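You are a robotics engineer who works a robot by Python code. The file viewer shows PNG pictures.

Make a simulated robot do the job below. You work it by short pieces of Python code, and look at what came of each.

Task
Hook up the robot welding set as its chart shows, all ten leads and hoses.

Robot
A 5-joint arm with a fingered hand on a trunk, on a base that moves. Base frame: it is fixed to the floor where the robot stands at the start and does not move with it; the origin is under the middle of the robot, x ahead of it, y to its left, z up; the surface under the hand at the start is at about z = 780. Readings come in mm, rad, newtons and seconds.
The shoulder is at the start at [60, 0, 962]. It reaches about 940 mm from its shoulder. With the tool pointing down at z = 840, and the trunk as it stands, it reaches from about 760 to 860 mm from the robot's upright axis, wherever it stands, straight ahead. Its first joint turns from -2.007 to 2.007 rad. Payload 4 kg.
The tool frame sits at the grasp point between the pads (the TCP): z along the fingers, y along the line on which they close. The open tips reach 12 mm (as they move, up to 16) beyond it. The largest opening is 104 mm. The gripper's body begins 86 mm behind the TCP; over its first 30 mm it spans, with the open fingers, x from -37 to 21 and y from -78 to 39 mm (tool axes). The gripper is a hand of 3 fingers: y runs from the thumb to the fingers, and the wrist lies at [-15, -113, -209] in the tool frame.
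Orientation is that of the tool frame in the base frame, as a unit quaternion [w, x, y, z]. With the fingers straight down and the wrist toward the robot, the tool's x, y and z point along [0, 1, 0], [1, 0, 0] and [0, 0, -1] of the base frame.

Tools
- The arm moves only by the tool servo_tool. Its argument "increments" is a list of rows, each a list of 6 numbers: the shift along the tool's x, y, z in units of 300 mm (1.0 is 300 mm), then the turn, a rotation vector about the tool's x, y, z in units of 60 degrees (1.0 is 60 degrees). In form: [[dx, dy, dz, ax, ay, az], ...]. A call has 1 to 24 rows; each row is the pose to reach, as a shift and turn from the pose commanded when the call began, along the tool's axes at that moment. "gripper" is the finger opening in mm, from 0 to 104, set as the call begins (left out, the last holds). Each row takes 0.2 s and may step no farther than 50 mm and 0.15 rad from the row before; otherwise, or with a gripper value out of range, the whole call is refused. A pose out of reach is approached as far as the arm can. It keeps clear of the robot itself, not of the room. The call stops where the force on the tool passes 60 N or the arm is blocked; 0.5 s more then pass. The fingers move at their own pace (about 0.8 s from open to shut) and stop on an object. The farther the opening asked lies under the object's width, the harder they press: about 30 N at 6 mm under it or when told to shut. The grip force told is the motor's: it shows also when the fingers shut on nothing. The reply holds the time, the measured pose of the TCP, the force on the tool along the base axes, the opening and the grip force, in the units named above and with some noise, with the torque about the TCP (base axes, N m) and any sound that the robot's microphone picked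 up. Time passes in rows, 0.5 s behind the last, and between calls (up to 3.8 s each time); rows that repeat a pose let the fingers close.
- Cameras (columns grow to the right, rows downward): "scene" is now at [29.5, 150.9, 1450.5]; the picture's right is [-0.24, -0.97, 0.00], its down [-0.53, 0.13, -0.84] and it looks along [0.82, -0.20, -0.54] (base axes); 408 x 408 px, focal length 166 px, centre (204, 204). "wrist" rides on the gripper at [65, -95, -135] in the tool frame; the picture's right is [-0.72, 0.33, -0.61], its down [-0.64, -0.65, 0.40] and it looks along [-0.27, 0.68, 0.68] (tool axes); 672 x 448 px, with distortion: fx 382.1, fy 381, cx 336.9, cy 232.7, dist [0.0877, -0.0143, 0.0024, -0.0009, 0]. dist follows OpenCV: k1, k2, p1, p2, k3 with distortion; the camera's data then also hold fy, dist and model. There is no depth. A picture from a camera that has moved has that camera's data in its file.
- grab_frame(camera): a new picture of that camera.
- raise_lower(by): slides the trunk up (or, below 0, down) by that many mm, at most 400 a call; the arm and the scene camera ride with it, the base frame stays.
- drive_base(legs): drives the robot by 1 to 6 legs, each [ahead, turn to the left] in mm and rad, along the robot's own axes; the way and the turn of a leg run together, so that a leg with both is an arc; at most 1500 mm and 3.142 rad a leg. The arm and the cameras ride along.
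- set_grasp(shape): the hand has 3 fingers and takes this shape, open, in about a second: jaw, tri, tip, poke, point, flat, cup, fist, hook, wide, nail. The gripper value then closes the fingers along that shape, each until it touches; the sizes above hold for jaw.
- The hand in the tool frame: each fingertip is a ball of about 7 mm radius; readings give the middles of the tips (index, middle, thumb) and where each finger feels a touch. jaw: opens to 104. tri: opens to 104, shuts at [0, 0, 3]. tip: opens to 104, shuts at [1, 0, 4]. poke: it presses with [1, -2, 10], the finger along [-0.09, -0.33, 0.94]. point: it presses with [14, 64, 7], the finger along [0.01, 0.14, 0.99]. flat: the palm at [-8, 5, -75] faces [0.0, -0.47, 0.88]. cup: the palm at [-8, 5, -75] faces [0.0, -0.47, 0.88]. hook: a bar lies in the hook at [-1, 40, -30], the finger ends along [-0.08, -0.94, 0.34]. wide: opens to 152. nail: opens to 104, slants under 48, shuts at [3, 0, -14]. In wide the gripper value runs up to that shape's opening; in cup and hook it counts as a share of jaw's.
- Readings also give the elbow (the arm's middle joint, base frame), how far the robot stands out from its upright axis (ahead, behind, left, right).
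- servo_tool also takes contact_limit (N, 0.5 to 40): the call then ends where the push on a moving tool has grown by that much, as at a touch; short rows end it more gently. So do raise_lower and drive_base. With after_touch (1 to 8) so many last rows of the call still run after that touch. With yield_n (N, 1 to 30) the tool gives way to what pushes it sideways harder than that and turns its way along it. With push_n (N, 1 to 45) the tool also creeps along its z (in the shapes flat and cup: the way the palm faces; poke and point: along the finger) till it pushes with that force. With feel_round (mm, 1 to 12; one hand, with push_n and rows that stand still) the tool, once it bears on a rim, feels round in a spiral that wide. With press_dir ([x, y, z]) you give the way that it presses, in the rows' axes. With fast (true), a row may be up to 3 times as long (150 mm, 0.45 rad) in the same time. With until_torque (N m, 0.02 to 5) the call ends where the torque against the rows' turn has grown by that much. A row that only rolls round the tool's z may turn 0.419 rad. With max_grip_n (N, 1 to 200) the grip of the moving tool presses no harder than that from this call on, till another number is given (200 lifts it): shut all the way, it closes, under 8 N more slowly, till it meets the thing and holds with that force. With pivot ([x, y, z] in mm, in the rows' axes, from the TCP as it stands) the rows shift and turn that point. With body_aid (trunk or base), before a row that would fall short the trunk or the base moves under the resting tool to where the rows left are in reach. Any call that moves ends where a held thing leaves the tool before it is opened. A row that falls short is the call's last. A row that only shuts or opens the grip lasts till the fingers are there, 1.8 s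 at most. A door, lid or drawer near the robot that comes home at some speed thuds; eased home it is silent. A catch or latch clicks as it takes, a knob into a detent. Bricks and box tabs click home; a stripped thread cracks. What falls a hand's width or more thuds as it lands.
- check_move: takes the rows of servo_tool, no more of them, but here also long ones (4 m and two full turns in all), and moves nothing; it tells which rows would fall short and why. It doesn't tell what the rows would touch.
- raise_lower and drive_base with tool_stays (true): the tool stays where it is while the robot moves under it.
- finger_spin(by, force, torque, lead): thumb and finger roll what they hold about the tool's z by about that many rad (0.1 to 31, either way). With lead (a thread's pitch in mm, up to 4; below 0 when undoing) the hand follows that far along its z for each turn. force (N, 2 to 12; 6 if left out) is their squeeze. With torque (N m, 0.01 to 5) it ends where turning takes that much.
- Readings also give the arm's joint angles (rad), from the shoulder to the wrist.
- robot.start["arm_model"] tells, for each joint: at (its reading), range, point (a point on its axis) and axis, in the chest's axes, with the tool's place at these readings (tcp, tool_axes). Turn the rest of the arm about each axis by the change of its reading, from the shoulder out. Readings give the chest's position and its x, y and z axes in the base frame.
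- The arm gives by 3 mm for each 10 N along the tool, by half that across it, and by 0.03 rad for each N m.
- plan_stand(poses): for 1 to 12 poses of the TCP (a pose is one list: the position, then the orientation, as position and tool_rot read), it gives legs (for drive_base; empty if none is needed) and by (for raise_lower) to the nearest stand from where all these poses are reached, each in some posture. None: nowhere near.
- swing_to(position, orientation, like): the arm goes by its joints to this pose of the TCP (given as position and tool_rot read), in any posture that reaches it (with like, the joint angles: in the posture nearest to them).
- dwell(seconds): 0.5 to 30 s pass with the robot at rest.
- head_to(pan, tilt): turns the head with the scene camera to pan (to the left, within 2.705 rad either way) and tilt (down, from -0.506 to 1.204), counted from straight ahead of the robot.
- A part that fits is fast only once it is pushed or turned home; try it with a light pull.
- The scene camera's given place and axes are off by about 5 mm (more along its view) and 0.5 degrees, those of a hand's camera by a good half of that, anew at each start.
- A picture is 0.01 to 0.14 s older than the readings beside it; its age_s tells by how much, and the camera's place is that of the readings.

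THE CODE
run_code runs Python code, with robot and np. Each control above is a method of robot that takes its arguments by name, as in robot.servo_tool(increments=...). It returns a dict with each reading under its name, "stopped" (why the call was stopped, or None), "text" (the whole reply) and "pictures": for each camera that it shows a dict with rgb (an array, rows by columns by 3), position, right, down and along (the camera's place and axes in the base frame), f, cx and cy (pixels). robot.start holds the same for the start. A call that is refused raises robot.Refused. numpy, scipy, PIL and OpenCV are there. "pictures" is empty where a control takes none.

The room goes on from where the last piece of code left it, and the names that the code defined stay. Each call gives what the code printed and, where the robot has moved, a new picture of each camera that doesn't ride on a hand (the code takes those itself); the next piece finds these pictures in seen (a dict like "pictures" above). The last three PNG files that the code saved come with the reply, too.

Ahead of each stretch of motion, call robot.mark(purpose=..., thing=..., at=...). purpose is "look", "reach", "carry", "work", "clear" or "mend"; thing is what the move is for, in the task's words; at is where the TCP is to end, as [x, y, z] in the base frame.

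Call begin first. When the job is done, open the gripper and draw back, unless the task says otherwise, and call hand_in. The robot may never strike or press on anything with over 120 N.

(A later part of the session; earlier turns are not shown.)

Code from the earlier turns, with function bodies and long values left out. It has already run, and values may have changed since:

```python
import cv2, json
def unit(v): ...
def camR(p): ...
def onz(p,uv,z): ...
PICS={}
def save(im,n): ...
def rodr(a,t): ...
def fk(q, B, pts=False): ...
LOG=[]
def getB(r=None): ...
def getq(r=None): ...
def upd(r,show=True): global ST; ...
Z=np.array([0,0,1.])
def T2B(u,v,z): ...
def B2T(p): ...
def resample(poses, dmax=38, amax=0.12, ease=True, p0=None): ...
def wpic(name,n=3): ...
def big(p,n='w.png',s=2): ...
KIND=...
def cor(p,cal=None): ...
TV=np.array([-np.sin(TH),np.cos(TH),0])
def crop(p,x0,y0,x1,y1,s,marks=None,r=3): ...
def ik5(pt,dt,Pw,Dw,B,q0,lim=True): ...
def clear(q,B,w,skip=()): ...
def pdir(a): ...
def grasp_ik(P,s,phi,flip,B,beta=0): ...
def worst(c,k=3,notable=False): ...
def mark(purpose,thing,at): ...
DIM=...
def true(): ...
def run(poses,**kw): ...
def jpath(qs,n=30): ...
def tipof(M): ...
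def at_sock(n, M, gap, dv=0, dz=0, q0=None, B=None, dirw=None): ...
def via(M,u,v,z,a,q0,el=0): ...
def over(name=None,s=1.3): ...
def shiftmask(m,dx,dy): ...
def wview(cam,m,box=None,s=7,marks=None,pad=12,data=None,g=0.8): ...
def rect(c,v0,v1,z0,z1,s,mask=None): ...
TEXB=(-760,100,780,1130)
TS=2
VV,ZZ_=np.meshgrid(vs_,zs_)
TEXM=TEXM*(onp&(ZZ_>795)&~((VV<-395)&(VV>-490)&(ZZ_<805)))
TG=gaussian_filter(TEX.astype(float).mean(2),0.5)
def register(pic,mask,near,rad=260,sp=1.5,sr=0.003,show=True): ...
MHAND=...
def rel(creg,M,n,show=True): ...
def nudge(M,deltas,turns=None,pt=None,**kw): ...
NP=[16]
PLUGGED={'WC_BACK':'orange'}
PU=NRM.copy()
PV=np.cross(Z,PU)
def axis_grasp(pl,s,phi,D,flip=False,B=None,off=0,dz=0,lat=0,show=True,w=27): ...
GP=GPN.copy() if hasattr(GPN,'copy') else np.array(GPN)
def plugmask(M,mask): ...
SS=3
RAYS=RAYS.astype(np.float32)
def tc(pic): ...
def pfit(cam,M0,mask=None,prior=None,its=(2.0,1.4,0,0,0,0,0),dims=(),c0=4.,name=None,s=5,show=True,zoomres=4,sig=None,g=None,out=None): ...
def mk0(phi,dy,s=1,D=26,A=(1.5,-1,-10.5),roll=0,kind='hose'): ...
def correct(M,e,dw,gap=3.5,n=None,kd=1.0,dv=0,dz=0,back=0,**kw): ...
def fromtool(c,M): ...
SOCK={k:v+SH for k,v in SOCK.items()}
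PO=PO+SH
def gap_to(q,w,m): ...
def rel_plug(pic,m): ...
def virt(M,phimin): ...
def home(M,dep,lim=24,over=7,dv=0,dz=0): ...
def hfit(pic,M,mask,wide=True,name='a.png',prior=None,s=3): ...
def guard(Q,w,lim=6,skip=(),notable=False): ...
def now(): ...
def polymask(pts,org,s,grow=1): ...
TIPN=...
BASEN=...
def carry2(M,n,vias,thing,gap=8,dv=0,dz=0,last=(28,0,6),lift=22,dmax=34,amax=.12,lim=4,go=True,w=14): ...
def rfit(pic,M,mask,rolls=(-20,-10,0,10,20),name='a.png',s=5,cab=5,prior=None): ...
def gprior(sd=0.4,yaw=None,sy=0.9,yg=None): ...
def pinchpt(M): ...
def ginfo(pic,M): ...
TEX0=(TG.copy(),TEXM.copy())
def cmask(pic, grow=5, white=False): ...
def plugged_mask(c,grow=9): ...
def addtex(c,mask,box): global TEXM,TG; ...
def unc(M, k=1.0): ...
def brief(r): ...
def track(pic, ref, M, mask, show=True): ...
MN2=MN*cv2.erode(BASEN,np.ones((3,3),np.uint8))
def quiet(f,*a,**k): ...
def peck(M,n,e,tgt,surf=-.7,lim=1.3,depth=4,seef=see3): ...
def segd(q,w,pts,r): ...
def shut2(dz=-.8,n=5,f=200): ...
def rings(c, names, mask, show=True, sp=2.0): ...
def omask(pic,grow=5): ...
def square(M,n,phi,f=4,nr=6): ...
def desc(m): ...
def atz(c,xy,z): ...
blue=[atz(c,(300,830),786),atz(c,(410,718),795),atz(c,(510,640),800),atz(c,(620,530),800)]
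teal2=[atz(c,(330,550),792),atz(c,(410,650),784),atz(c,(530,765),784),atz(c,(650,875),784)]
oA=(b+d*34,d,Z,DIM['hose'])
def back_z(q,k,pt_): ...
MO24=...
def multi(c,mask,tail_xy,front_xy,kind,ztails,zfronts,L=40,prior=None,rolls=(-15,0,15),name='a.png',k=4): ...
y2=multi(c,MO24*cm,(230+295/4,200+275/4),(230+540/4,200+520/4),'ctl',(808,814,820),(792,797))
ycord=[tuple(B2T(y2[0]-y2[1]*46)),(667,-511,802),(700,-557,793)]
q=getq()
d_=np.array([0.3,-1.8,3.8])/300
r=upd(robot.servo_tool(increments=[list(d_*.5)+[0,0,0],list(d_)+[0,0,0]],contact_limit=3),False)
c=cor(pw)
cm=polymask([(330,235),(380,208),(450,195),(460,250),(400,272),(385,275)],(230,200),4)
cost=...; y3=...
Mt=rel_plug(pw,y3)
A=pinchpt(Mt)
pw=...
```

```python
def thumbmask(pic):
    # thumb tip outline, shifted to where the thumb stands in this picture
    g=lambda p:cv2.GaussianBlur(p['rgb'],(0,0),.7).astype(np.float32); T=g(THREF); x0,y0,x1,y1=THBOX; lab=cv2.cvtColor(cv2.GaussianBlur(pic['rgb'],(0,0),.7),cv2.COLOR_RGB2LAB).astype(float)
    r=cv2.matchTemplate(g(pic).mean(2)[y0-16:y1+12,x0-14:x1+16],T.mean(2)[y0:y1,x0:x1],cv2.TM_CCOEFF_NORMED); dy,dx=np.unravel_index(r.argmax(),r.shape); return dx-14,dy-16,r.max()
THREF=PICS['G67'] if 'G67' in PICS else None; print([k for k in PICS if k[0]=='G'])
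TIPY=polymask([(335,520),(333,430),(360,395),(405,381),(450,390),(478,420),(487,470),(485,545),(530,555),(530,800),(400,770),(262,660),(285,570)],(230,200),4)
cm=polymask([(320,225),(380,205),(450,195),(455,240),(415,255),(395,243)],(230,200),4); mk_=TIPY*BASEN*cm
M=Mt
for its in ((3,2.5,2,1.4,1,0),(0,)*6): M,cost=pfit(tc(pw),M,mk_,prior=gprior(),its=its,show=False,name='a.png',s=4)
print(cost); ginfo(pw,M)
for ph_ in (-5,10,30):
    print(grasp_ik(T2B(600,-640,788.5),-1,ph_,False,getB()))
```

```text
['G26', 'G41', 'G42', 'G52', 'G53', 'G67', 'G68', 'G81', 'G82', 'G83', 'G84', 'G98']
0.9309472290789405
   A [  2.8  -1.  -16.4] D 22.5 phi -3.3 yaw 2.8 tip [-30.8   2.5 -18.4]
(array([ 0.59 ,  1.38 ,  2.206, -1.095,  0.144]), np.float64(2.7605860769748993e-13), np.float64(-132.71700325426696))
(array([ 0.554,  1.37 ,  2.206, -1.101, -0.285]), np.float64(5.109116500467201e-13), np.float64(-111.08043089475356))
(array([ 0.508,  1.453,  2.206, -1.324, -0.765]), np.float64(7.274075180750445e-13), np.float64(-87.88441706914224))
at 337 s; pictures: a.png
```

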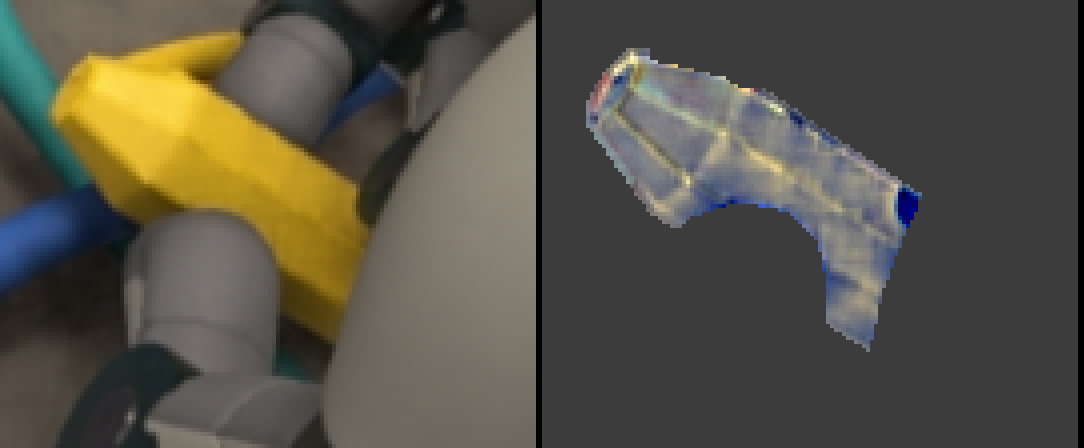

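```python
B=getB(); q0=getq(); p0,R0=fk(q0,B); q1=ik5(GP,M[1],p0+R0@GP+Z*24,R0@M[1],B,q0)[0]
q2=grasp_ik(T2B(615,-585,828),-1,8,False,B)[0]; q3=grasp_ik(T2B(602,-638,812),-1,27,False,B)[0]; q4=grasp_ik(T2B(600,-640,801),-1,29,False,B)[0]; q5=grasp_ik(T2B(600,-640,786.5),-1,29,False,B)[0]
P_,Q=jpath([q1,q2,q3,q4]); guard(Q,12,5); mark('carry','yellow lead plug, to the free table to swivel it',fk(q5,B)[0]); run(resample(P_,22,.1))
P_,Q=jpath([q5]); run(resample(P_,2.2,.05),max_grip_n=7,contact_limit=4.5)
NP[0]+=1; pw=wpic('G%d'%NP[0],4); big(pw); print(B2T(true()[0]+true()[1]@GP))
```

```text
path [('table', 10.4, (27, 0)), ('WF_AIR', 171.0, (2, 24)), ('RB_AIR', 175.5, (6, 47))]
t 339.8 stop None T [ 602.7 -650.5  790.7] F [1.6 2.1 0.6] w 8.6 ff 30.0 q [ 0.52  1.4   2.24 -1.3  -0.75]
    touch: [[2.7, 8.0, -14.1], -, [3.7, -7.6, -15.6]]
t 342.1 stop stopped in row 9: the force on the tool changed by as much a T [ 601.6 -648.7  778.8] F [0.4 2.  0.8] w 9.3 ff 7.6 q [ 0.52  1.44  2.21 -1.3  -0.74]
    touch: [[2.9, 7.1, -13.1], -, [2.3, -8.6, -14.9]]
[ 601.327 -639.091  790.143]
at 342 s; pictures: scene, w.png
```

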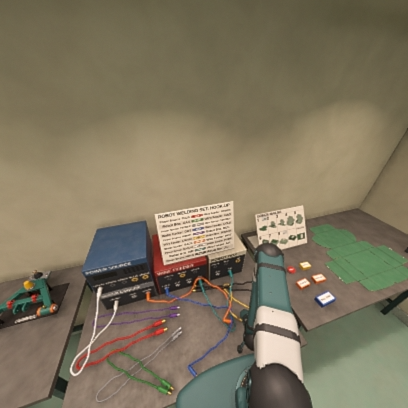

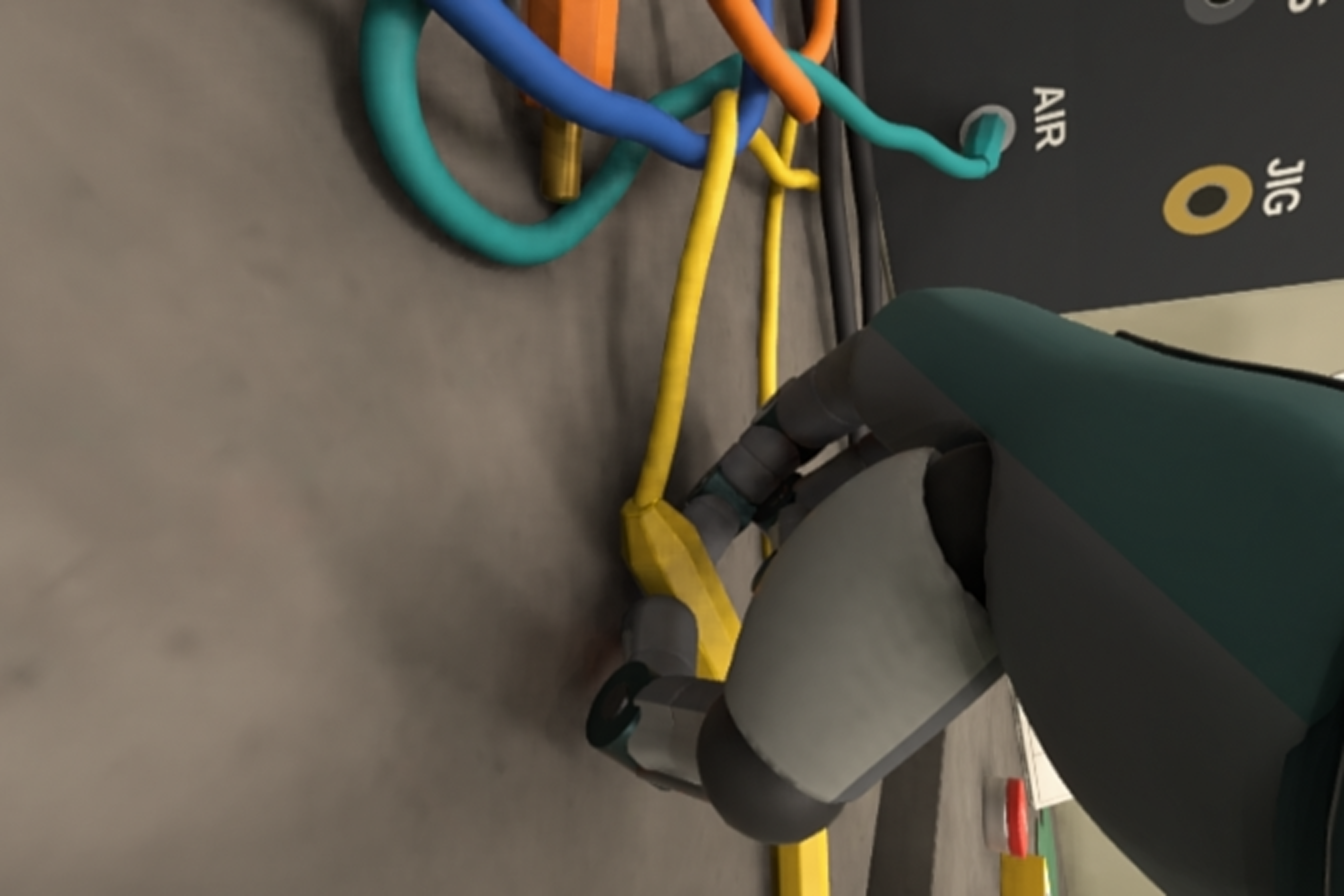

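```python
r=upd(robot.servo_tool(increments=[[0]*6]*2,max_grip_n=200),False); brief(r); NP[0]+=1; pw=wpic('G%d'%NP[0],6)
M0=mk0(22,0,-1,D=24,A=(3,-1,-15),kind='ctl'); cm=polymask([(625,440),(690,440),(672,502),(632,500)],(0,0),2)
M=rfit(pw,M0,MN2*cm,cab=0,prior=gprior(sd=.4,sy=2)); print(desc(fromtool(cor(pw),M))); S=over()
```

```text
t 342.8 stop None T [ 601.8 -648.9  778.7] F [1.7 2.5 0.3] w 8.5 ff 29.8 q [ 0.52  1.44  2.21 -1.3  -0.74]
    touch: [[2.7, 6.7, -14.6], -, [2.2, -8.5, -14.7]]
    [(-20, np.float64(0.89), [-27.7, -2.2, -2.6]), (-10, np.float64(0.94), [-27.8, -1.7, -2.3]), (0, np.float64(1.43), [-29.3, -0.7, -2.1]), (10, np.float64(1.6), [-29.1, -0.6, -3.1]), (20, np.float64(0.92), [-27.5, -1.8, -2.3])]
   cost 0.71   A [  2.2  -0.9 -15.8] D 19.8 phi 25.0 yaw -2.6 tip [-26.   -1.7  -2.6]
mid [ 601.3 -638.3  791.6] ang -90.4 pitch 3.9 tip [ 601. -670.  794.] tail [ 601. -612.  790.]
at 343 s; pictures: scene, a.png, o2.png
```

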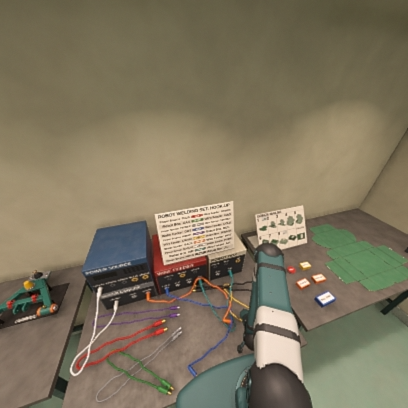

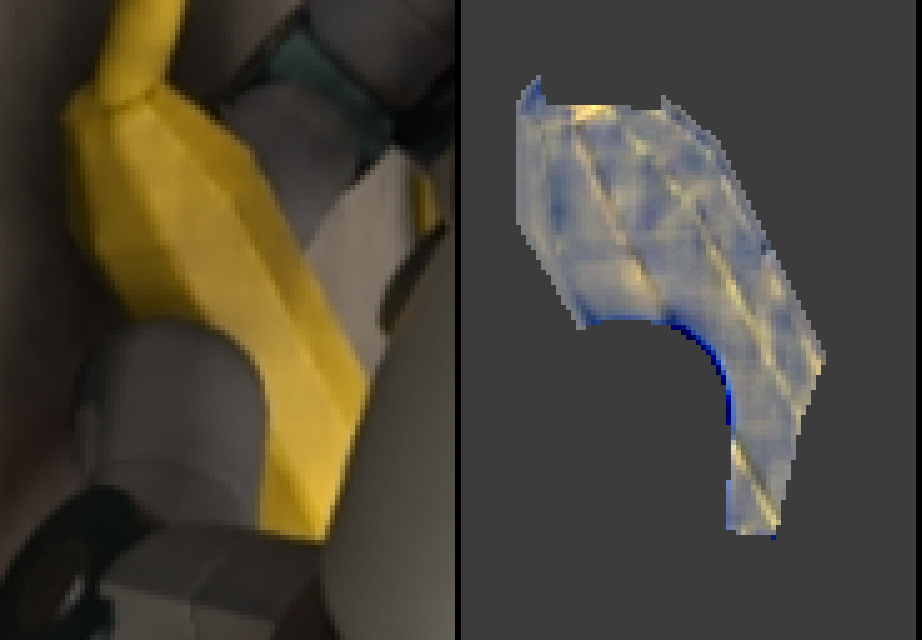

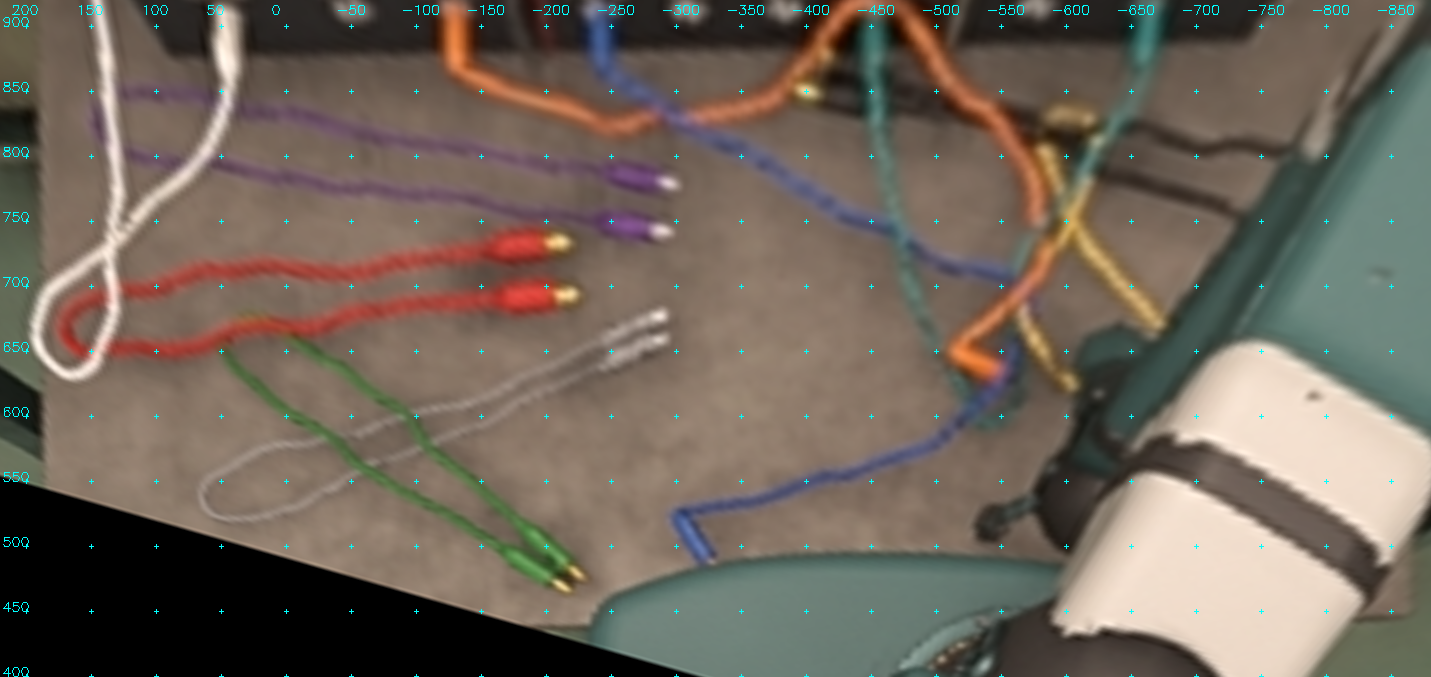

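```python
n='WF_CRASH'; B=getB(); q=getq(); p0,R0=fk(q,B); qs=[ik5(GP,M[1],p0+R0@GP+Z*22+T2B(10,8,0),R0@M[1],B,q)[0]]
for v in ((690,-590,865,-40,5),(765,-500,885,25,15),(795,-440,915,45,20),(825,-335,950,50,15)):
    qs.append(via(M,*v[:4],qs[-1],v[4])); print(qs[-1].round(2),worst(clear(qs[-1],B,12),2))
qe=at_sock(n,M,9,10,8,q0=qs[-1])[0]; qm=at_sock(n,M,32,40,18,q0=qs[-1],dirw=pdir(18))[0]
P_,Q=jpath(qs+[qm,qe]); guard(Q[30:],12,5); print(worst(clear(at_sock(n,M,-11.3,q0=qe)[0],B,12),2))
P_,Q=jpath(qs[:3]); mark('carry','yellow lead plug to wire feeder CRASH',fk(at_sock(n,M,-11.3,q0=qe)[0],B)[0]); run(resample(P_,26,.12))
P_,Q=jpath(qs[3:]); r=run(resample(P_,12,.08),contact_limit=4.5)
NP[0]+=1; pw=wpic('G%d'%NP[0],4); big(pw); S=over()
```

```text
[ 0.21  1.05  2.27 -0.64 -1.39] [('table', 64.3, 2), ('WF_AIR', 160.1, 36)]
[ 0.02  1.13  2.23 -0.88 -2.37] [('table', 63.1, 6), ('WF_AIR', 101.2, 19)]
[-0.1   1.17  2.21 -1.12 -2.59] [('WF_AIR', 68.6, 2), ('table', 81.8, 6)]
[-0.3   0.95  2.16 -0.68 -2.49] [('WF', 63.8, 24), ('chart', 99.6, 27)]
path [('WF', 25.8, (19, 180)), ('table', 47.5, (0, 0)), ('chart', 65.3, (37, 180))]
[('WF', 5.5, 19), ('chart', 46.7, 38)]
t 347.5 stop None T [ 748.2 -519.5  871.3] F [-0.2  1.2 -1. ] w 8.0 ff 30.4 q [ 0.02  1.13  2.24 -0.89 -2.37]
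    touch: [[3.5, 7.9, -14.4], -, [2.0, -8.0, -14.8]]
t 355.6 stop None T [ 820.8 -358.8  937.9] F [-0.1 -0.2  0.9] w 8.0 ff 29.5 q [-0.3   0.95  2.16 -0.68 -2.49]
    touch: [[2.9, 8.0, -14.1], -, [3.3, -8.0, -15.0]]
at 356 s; pictures: scene, w.png, o2.png
```

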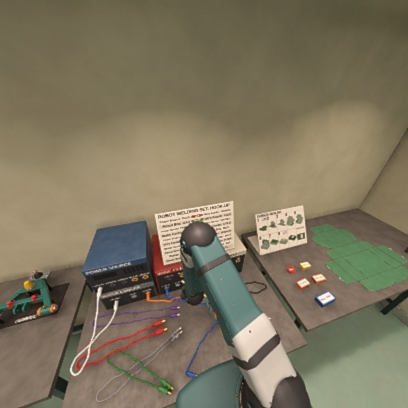

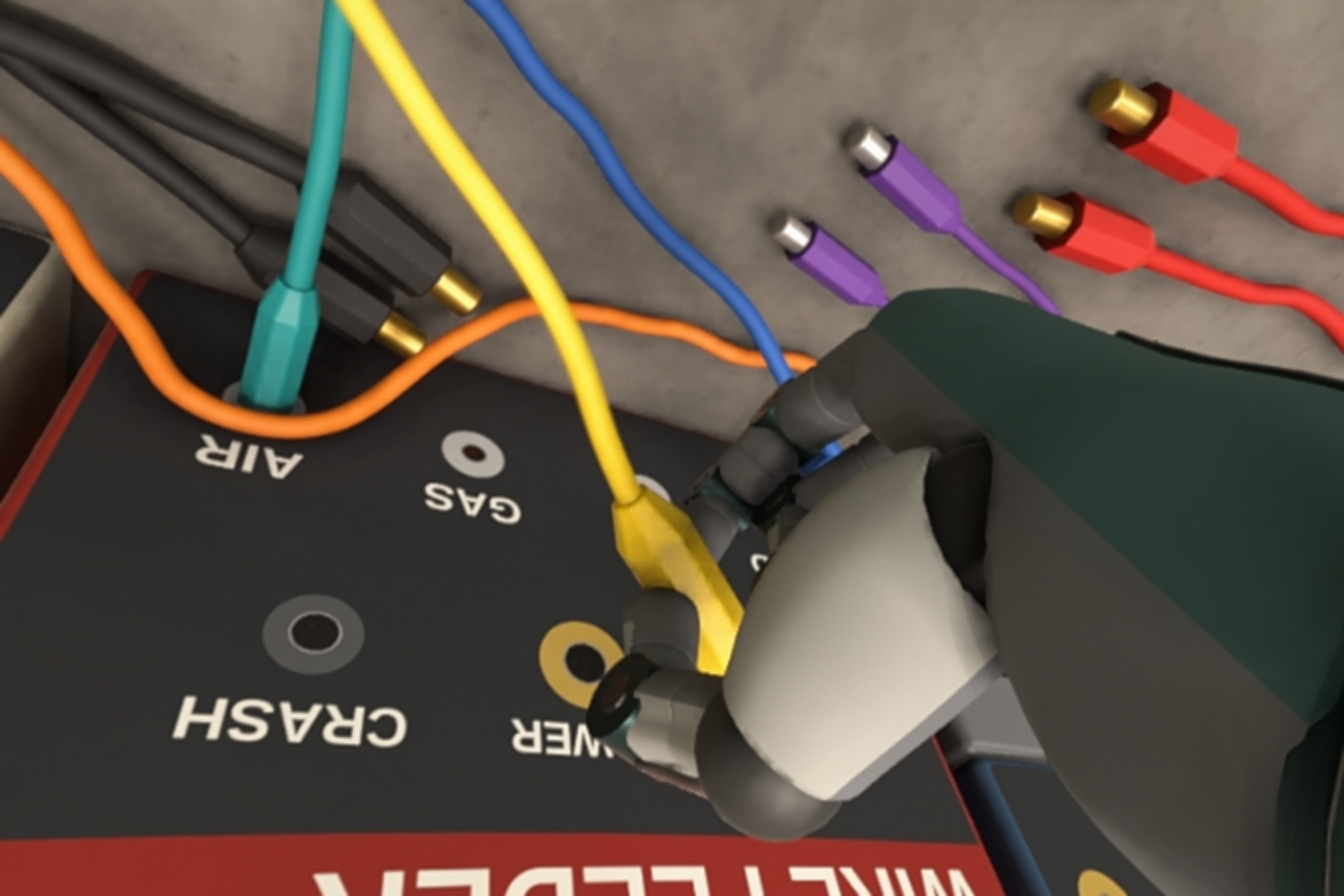

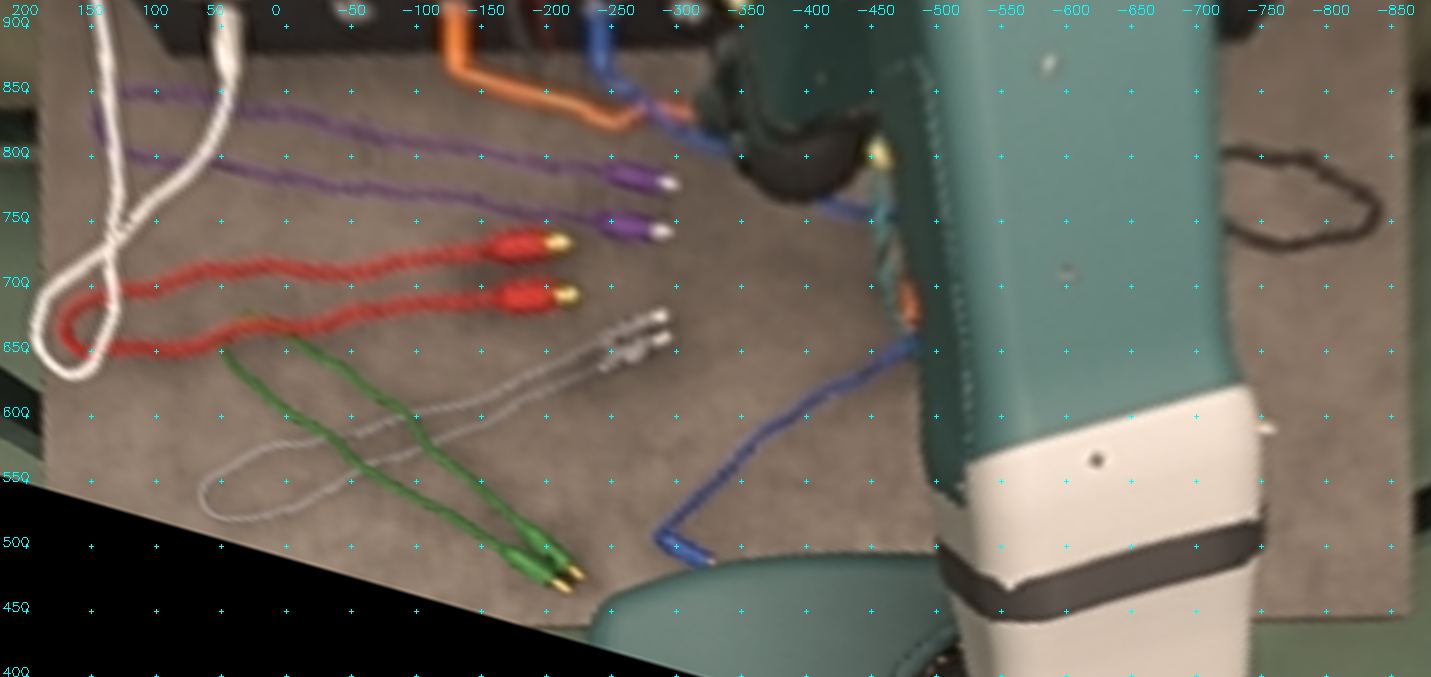

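```python
def tmask(dx=0,dy=0,grow=0):
    m=shiftmask(TIPN,dx,dy) if (dx or dy) else TIPN.copy()
    m[:8]=1; m[:,:8]=1; m[:,-8:]=1
    if grow: m=cv2.erode(m,np.ones((1+2*grow,)*2,np.uint8))
    return m*cv2.erode(BASEN,np.ones((3,3),np.uint8))
def cordmask(p0,p1,r=9):
    m=np.ones((448,672),np.uint8); cv2.line(m,(int(p0[0]/2),int(p0[1]/2)),(int(p1[0]/2),int(p1[1]/2)),0,2*r); return m
MY=tmask(0,-2)*tmask(0,0)
M=rfit(pw,M,MY*cordmask((618,478),(590,400),9),cab=0,prior=gprior(sd=.3,sy=2),rolls=(-10,0,10))
mh=plugmask(M,MY*MHAND)*cmask(pw)*plugged_mask(cor(pw)); c=register(pw,mh,SOCK[n],rad=200); c=rings(c,['WF_CRASH','WF_GAS'],plugmask(M,MY*MHAND),sp=.7); addtex(c,mh,(-486,-385,800,975))
carry2(M,n,[],'yellow lead plug to wire feeder CRASH',gap=8,dv=4,dz=4,last=(24,32,14),lift=0,dmax=22,amax=.11)
```

```text
[(-10, np.float64(1.17), [-26.0, -1.7, -4.5]), (0, np.float64(1.06), [-25.9, -2.0, -5.0]), (10, np.float64(1.05), [-25.9, -2.0, -5.1])]
   cost 0.99   A [  2.2  -1.1 -16. ] D 18.8 phi 21.3 yaw -2.8 tip [-25.8  -1.9  -5.1]
reg [2.3 1.9 1.8] [-0.05  0.01 -0.16] sd [0.1 0.  0.1] 5566 4.2
   ring WF_CRASH [ 0.2 -0.7  0.2] 0.06 1.1
   ring WF_GAS [ 0.1 -0.2  0. ] -0.1 3.2
   shift [ 0.06 -0.44  0.21] sd [0.5  0.34 0.47]
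rows 14 q range [-0.3   0.92  1.74 -0.68 -2.49] [-0.17  0.98  2.16  0.14 -1.62] home [('WF', 3.0, 19), ('chart', 40.3, 38)] tip max u 873.2 min z 919.4
path [('WF', 22.3, (19, 30)), ('chart', 58.8, (38, 30)), ('WF_AIR', 68.2, (0, 30))]
t 359.3 stop None T [ 850.2 -423.6  909.3] F [-0.4  0.2 -0.3] w 7.9 ff 29.9 q [-0.17  0.98  1.75  0.13 -1.68]
    touch: [[2.9, 6.5, -13.9], -, [2.2, -8.2, -15.5]]
at 359 s; pictures: scene, a.png
```

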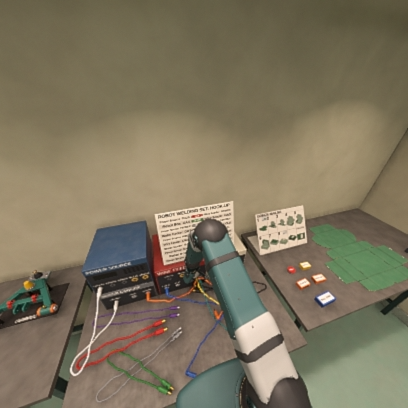

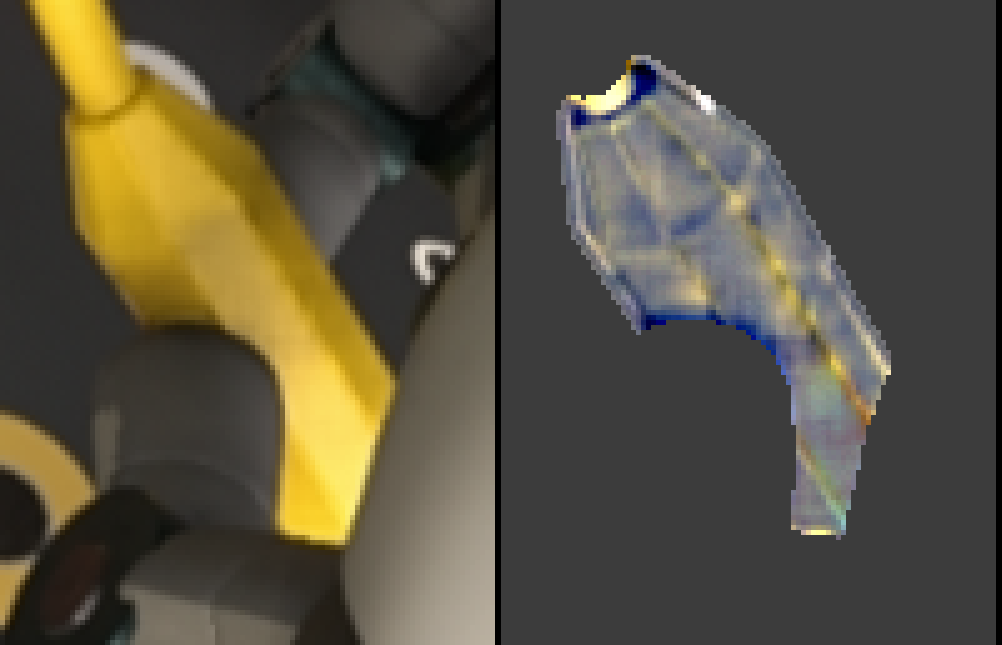

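```python
NP[0]+=1; pic=wpic('V%d'%NP[0],6); big(pic); now()
```

```text
[05:58]
at 359 s; pictures: w.png
```

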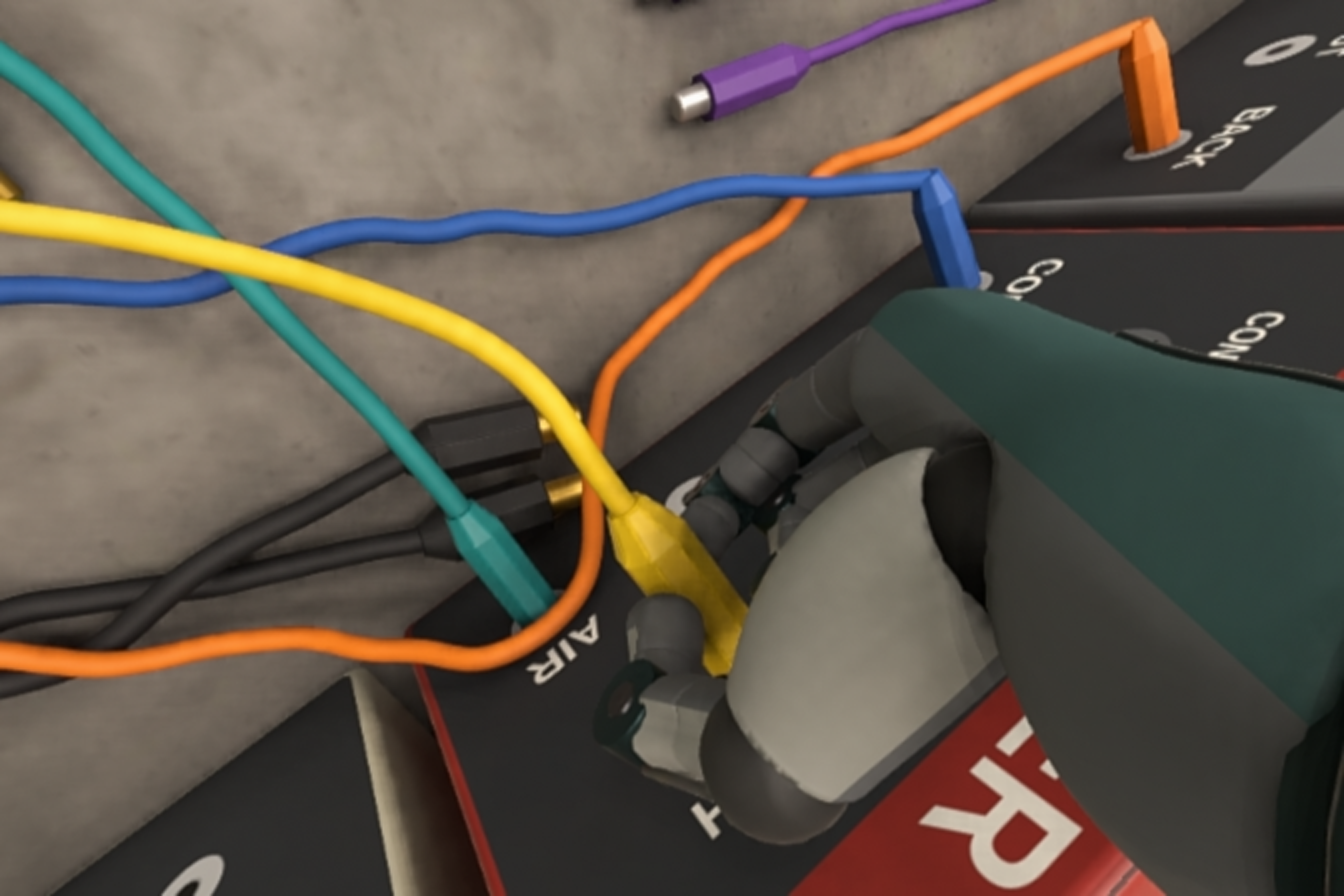

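```python
def cmask(pic,grow=5):
    lab=cv2.cvtColor(cv2.GaussianBlur(pic['rgb'],(0,0),1.),cv2.COLOR_RGB2LAB).astype(float); a,b=lab[...,1]-129,lab[...,2]-131; m=(np.hypot(a,b)>24); hue=np.degrees(np.arctan2(b,a))
    c=cor(pic); r=RAYS[SS//2::SS,SS//2::SS].astype(float)@camR(c).T; t=((PO-c['position'])@PU)/np.where(np.abs(r@PU)<1e-6,1e-6,r@PU); X=c['position']+r*t[...,None]; v=X@TV
    band=(t>0)&(X[...,2]>958)&(X[...,2]<1010)&(v<-195)&(v>-495)&(hue>10)&(hue<50); m&=~band
    for n in KIND:
        if KIND[n]=='pow' and n not in PLUGGED: m&=~((t>0)&(np.linalg.norm(X-SOCK[n],axis=2)<19)&(hue>70)&(hue<100)&(np.hypot(a,b)<58))
    return (cv2.dilate(m.astype(np.uint8),np.ones((grow,grow),np.uint8))==0).astype(np.uint8)
MY=tmask(2,-2)*tmask(0,0)*tmask(3,0); cm=cordmask((620,490),(575,430),7)
res=[]
for D in (18,21):
  for ro in (-12,0,12):
    m=(M[0]+M[1]*(D-18.8),M[1],rodr(M[1],np.radians(ro))@M[2],M[3]); m,cost=pfit(tc(pic),m,MY*cm,prior=gprior(sd=.3,sy=1.5),its=(1.5,1,0,0,0,0,0,0),show=False); res.append((cost,m)); print(round(cost,2),end=''); ginfo(pic,m)
M=min(res,key=lambda x:x[0])[1]; M=hfit(pic,M,MY*cm,wide=False,prior=gprior(sd=.3,sy=1.5),s=5)
mh=plugmask(M,MY*MHAND)*cmask(pic)*plugged_mask(cor(pic)); creg=register(pic,mh,SOCK[n],rad=230); p,R_,e=rel(creg,M,n); save(wview(tc(pic),M,box=(290,235,400,370),s=7),'b.png')
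im=pic['rgb'].copy(); im[mh==0]//=3; t,m_=rect(creg,*TEXB,TS,mh); G=t.mean(2)*m_; save(np.dstack([G,TG*TEXM,TG*TEXM]).clip(0,255).astype(np.uint8)[200:,400:1300],'m.png')
```

```text
1.67   A [  2.3  -0.8 -15.8] D 18.9 phi 18.8 yaw -1.7 tip [-26.3  -0.9  -6.1]
1.04   A [  2.2  -1.  -16.1] D 19.4 phi 19.0 yaw 1.0 tip [-26.8   0.4  -6.1]
1.09   A [  2.2  -1.  -16. ] D 18.9 phi 19.8 yaw 2.0 tip [-26.2   0.8  -5.8]
1.42   A [  2.5  -0.3 -15.3] D 21.2 phi 18.8 yaw -0.6 tip [-28.3   0.2  -4.9]
0.98   A [  2.2  -1.  -16.1] D 19.8 phi 18.9 yaw 1.1 tip [-27.2   0.4  -6. ]
0.98   A [  2.2  -1.1 -16.1] D 19.8 phi 18.8 yaw 1.0 tip [-27.2   0.3  -6.1]
   cost 0.98   A [  2.2  -1.  -16.1] D 19.6 phi 19.1 yaw 1.3 tip [-27.    0.5  -6. ]
reg [ 2.2 -0.5  0.6] [ 0.15 -0.17 -0.05] sd [0.1 0.1 0.1] 3285 2.2
   tip(depth,left,up) [-5.5  7.3  5.5] dir [ 4.6 -0.7]
at 359 s; pictures: a.png, b.png, m.png
```

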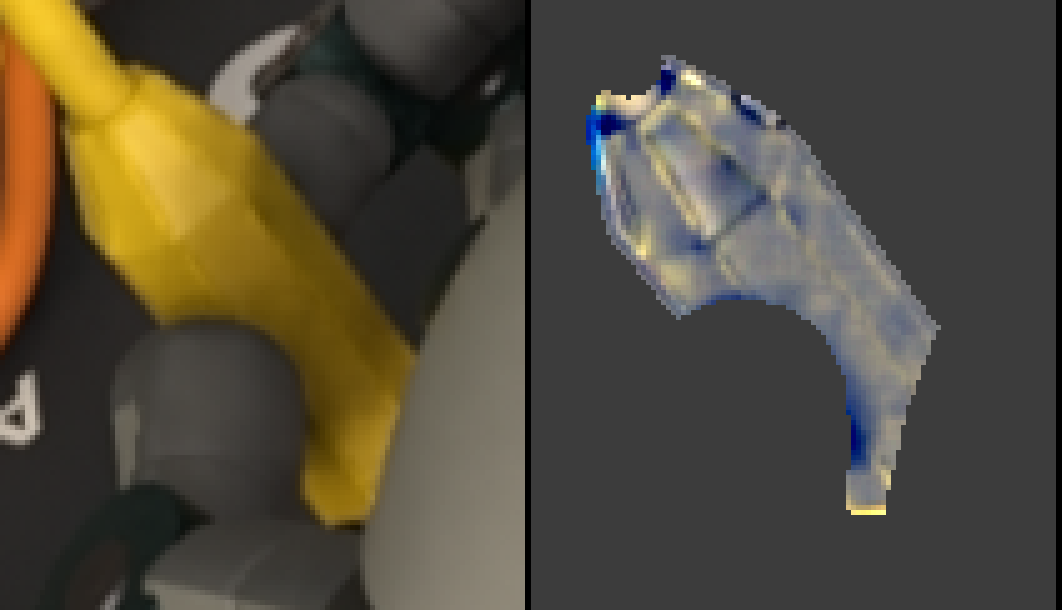

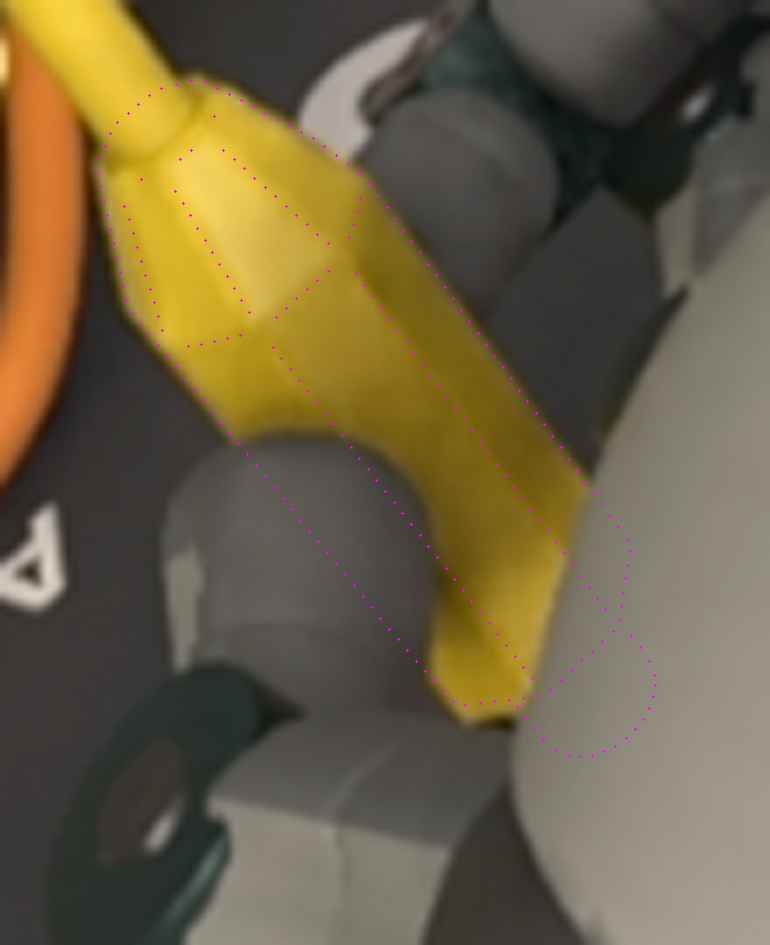

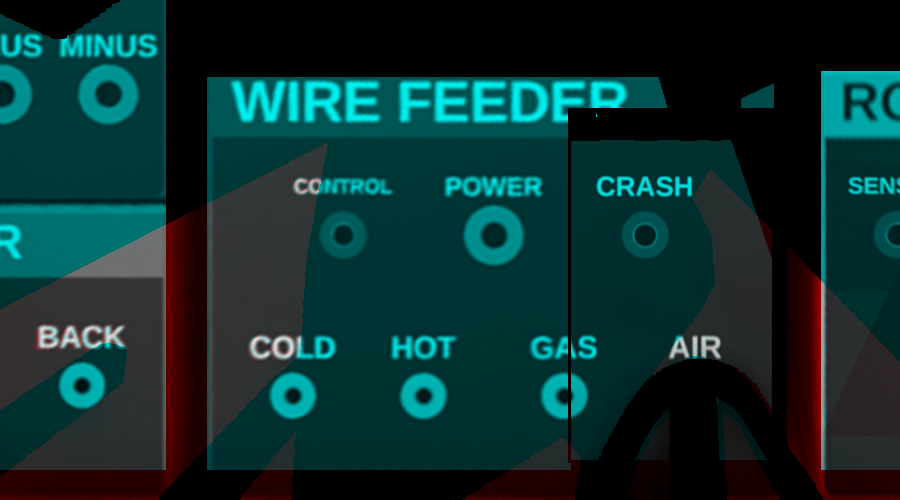

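```python
MREG=polymask([(575,700),(600,640),(612,590),(600,500),(660,480),(700,450),(750,385),(860,312),(895,280),(990,280),(1120,320),(1344,365),(1344,896),(1175,896),(1080,800),(1000,690),(855,812),(820,842),(770,852),(715,825),(690,805),(630,790),(585,755)],(0,0),2,grow=1)
G_,m_=TEX0; w=(VV>-500)&(VV<-370)&(ZZ_>953); TG[w]=G_[w]; TEXM[w]=m_[w]; TEXM[(VV>-500)&(VV<-370)&(ZZ_>951)&(ZZ_<=953)]=0
def regmask(pic,M=None): 
    m=MREG*cmask(pic)*plugged_mask(cor(pic)); return m if M is None else plugmask(M,m)
mh=regmask(pic,M)
for rad in (130,180,230): creg=register(pic,mh,SOCK[n],rad=rad); p,R_,e=rel(creg,M,n)
t,m_=rect(creg,*TEXB,TS,mh); G=t.mean(2)*m_; save(np.dstack([G,TG*TEXM,TG*TEXM]).clip(0,255).astype(np.uint8)[200:,400:1300],'m.png')
for ph_ in (19,22,25): print(ph_,worst(clear(at_sock(n,virt(M,ph_),-11.3,q0=getq())[0],getB(),12),2))
```

```text
reg [ 2.3 -0.4  0.2] [-0.   -0.07  0.29] sd [0.2 0.1 0.2] 1955 2.8
   tip(depth,left,up) [-5.4  7.3  5.2] dir [ 4.9 -0.9]
reg [ 2.1 -0.4  0.4] [ 0.15 -0.36 -0.16] sd [0.1 0.  0.1] 2925 2.7
   tip(depth,left,up) [-5.6  7.3  5.4] dir [ 4.5 -0.5]
reg [ 2.  -0.4  0.5] [ 0.18 -0.33 -0.09] sd [0.1 0.  0.1] 3897 2.6
   tip(depth,left,up) [-5.6  7.3  5.4] dir [ 4.6 -0.6]
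19 [('WF', 1.0, 19), ('chart', 38.7, 38)]
22 [('WF', 1.9, 19), ('chart', 43.1, 38)]
25 [('WF', 2.8, 19), ('chart', 47.5, 38)]
at 359 s; pictures: m.png
```

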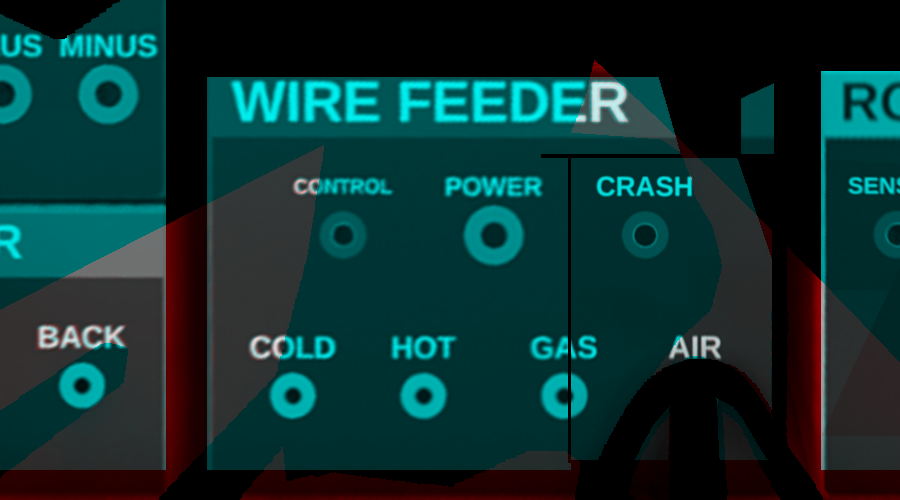

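```python
d=R_@M[1]; dw=np.degrees([d@PV,d[2]]); REF=[pic,M]; MT_=MY*cm
def see3(n,mask=None,rad=180,show=False):
    global pic,creg
    NP[0]+=1; pic=wpic('V%d'%NP[0],5); M=track(pic,REF[0],REF[1],MT_,True)
    creg=register(pic,regmask(pic,M),SOCK[n],rad=rad,show=show); p,R,e=rel(creg,M,n); d=R@M[1]; return M,e,np.degrees([d@PV,d[2]])
correct(M,e,dw-[0,1.5],gap=2.3,kd=1)
```

```text
t 360.4 stop None T [ 852.1 -430.3  902.7] F [-0.2  0.5 -0.6] w 7.9 ff 29.9 q [-0.16  0.99  1.75  0.08 -1.62]
    touch: [[3.0, 7.1, -13.7], -, [2.6, -8.1, -14.9]]
    [('WF', 17.5, 19), ('chart', 56.9, 38)]
at 360 s; pictures: scene
```

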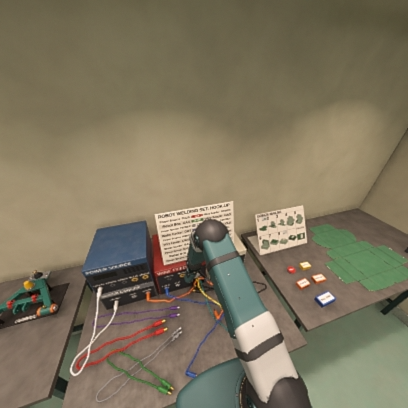

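```python
M,e,dw=see3(n); M2=hfit(pic,M,MT_,wide=False,prior=gprior(sd=.3,sy=1.5),s=4); rel(creg,M2,n); print(unc(M)); TAPS=[]
if np.linalg.norm(tipof(M2)-tipof(M))<1.2 and max(abs(e[1:]))<2.5: M,e,dw,ok=peck(M,n,e,(0,0),surf=-.3,seef=see3); print(ok)
```

```text
track [ 0.08  0.07  0.42 -0.97] res 2.02 tip [-26.9   0.4  -5.7]
   tip(depth,left,up) [-1.5 -0.9 -0.1] dir [0.2 1.1]
   cost 0.72   A [  2.3  -1.  -16.1] D 20.1 phi 17.1 yaw -1.0 tip [-27.8  -0.7  -6.9]
   tip(depth,left,up) [-1.2 -1.   1.7] dir [-0.1  4.3]
[ 0.013  0.11  -0.706]
at 360 s; pictures: a.png
```

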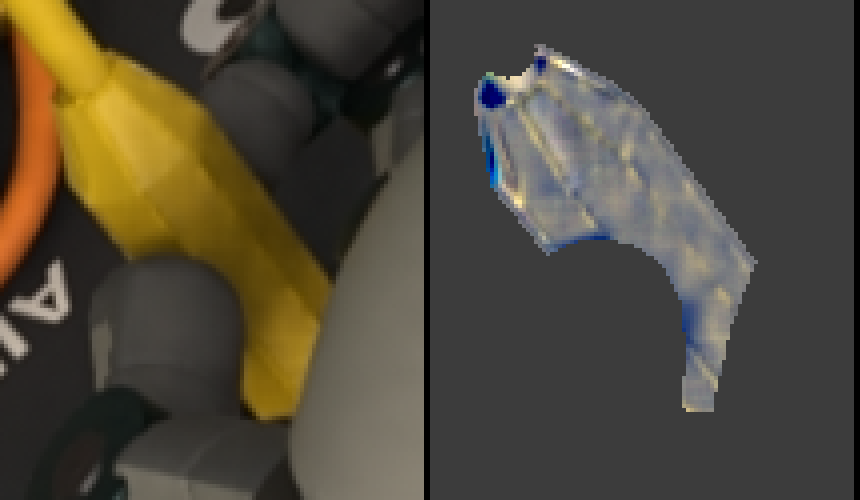

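```python
M,e,dw,ok=peck(M,n,e,(0.1,-1.1),surf=-.1,seef=see3); print(ok)
```

```text
track [ 0.08  0.05  0.18 -0.76] res 1.92 tip [-27.    0.5  -5.8]
   tip(depth,left,up) [-1.4  0.1  0.1] dir [0.4 1.4]
    stopped in row 7:  ff 29.9
   track [ 0.51 -0.01 -0.88 -0.94] res 1.86 tip [-27.6   0.5  -6.3]
   tip(depth,left,up) [ 1.3  0.5 -1.7] dir [1.1 2.1]
True
at 363 s; pictures: scene
```

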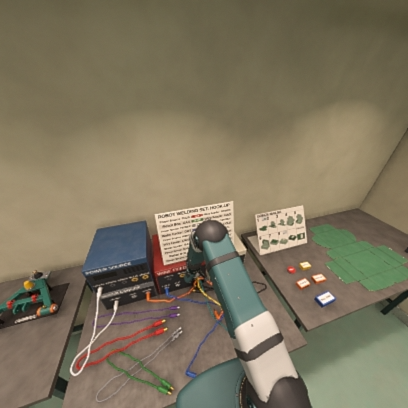

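```python
print(B2T(LOG[-1]['ft_force']).round(1))
nudge(M,[(k,0,0.1*k) for k in (.5,1,1.5,2,2.6,3.3)],contact_limit=3); M,e,dw=see3(n); M2=hfit(pic,M,MT_,wide=False,prior=gprior(sd=.3,sy=1.),s=4); rel(creg,M2,n)
```

```text
[ 0.   0.4 -0.7]
t 364.3 stop stopped in row 6: the force on the tool changed by as much a T [ 855.6 -428.9  900. ] F [ 0.   0.8 -0.6] w 8.0 ff 29.7 q [-0.16  1.    1.73  0.08 -1.62]
    touch: [[3.2, 7.2, -13.8], -, [2.3, -7.6, -14.8]]
   track [-0.53  0.07  0.07 -0.16] res 1.79 tip [-26.4   0.4  -6.1]
   tip(depth,left,up) [ 1.6  0.5 -2.7] dir [0.3 1.3]
   cost 0.8   A [  2.2  -1.2 -16.3] D 19.5 phi 16.3 yaw -1.2 tip [-27.4  -0.9  -7.6]
   tip(depth,left,up) [ 1.8  0.5 -0.4] dir [0.2 4.9]
at 364 s; pictures: scene, a.png
```

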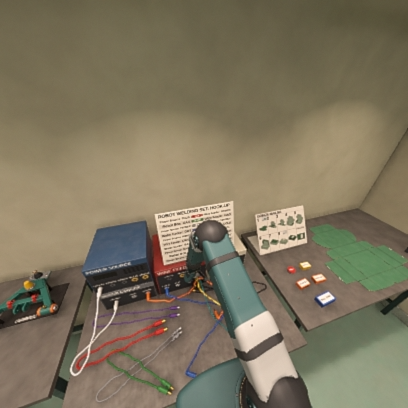

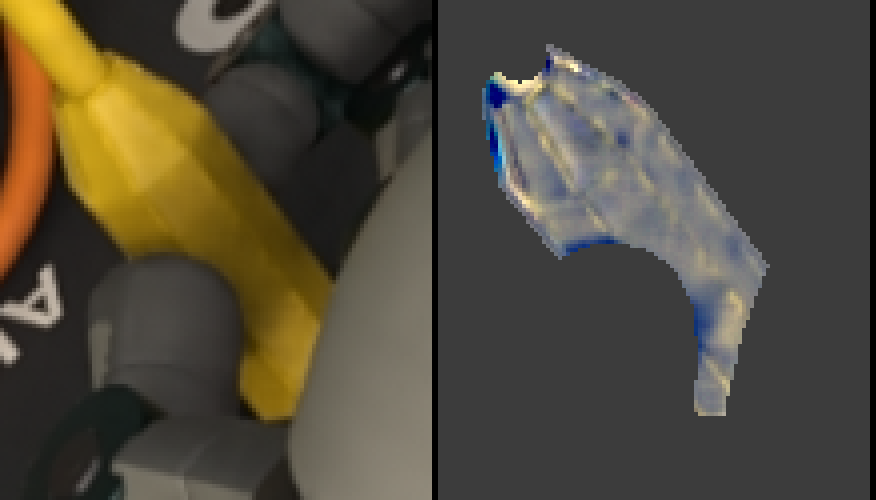

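```python
nudge(M,[(k,0,0.2*k) for k in (1,2,3,4,5)],contact_limit=7); M,e,dw=see3(n); M2=hfit(pic,M,MT_,wide=False,prior=gprior(sd=.3,sy=1.),s=4); rel(creg,M2,n)
```

```text
t 365.8 stop None T [ 859.3 -429.1  901.6] F [-4.8  1.3 -2.2] w 8.2 ff 29.9 q [-0.16  1.01  1.72  0.1  -1.62]
    touch: [[2.7, 7.0, -12.9], -, [3.6, -9.1, -15.2]]
   track [-0.63  0.03 -0.28  0.  ] res 1.8 tip [-26.4   0.4  -6.3]
   tip(depth,left,up) [ 4.1  0.4 -2.1] dir [0.6 1.3]
   cost 0.79   A [  2.2  -1.2 -16.3] D 19.4 phi 16.1 yaw -0.9 tip [-27.2  -0.8  -7.8]
   tip(depth,left,up) [ 4.3  0.4 -0. ] dir [0.5 4.7]
at 366 s; pictures: scene, a.png
```

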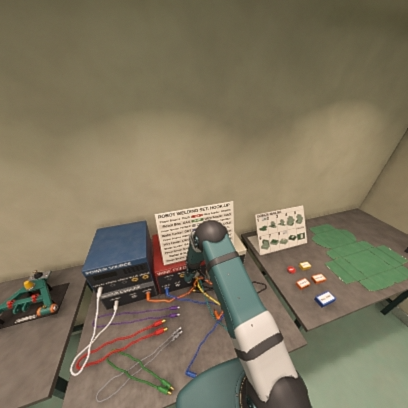

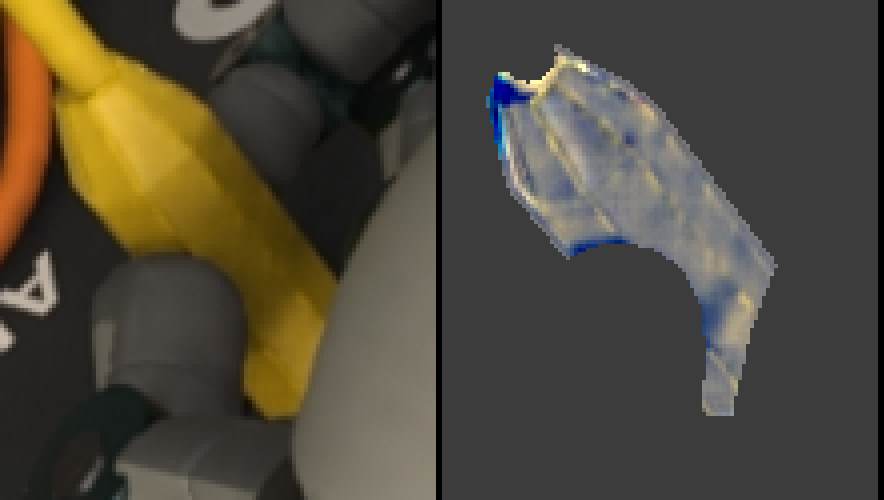

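```python
M=M2; h,dep=home(M,4.3,lim=16,over=6,dz=.4); print(h); NP[0]+=1; pic=wpic('V%d'%NP[0],4)
```

```text
t 367.6 stop stopped in row 5: the force on the tool changed by as much a T [ 862.1 -428.3  901.2] F [-7.3  1.8 -0.3] w 8.5 ff 30.4 q [-0.16  1.02  1.7   0.11 -1.63]
    touch: [[2.5, 7.6, -14.0], -, [4.1, -8.1, -16.2]]
   depth about 6.8
None
at 368 s; pictures: scene
```

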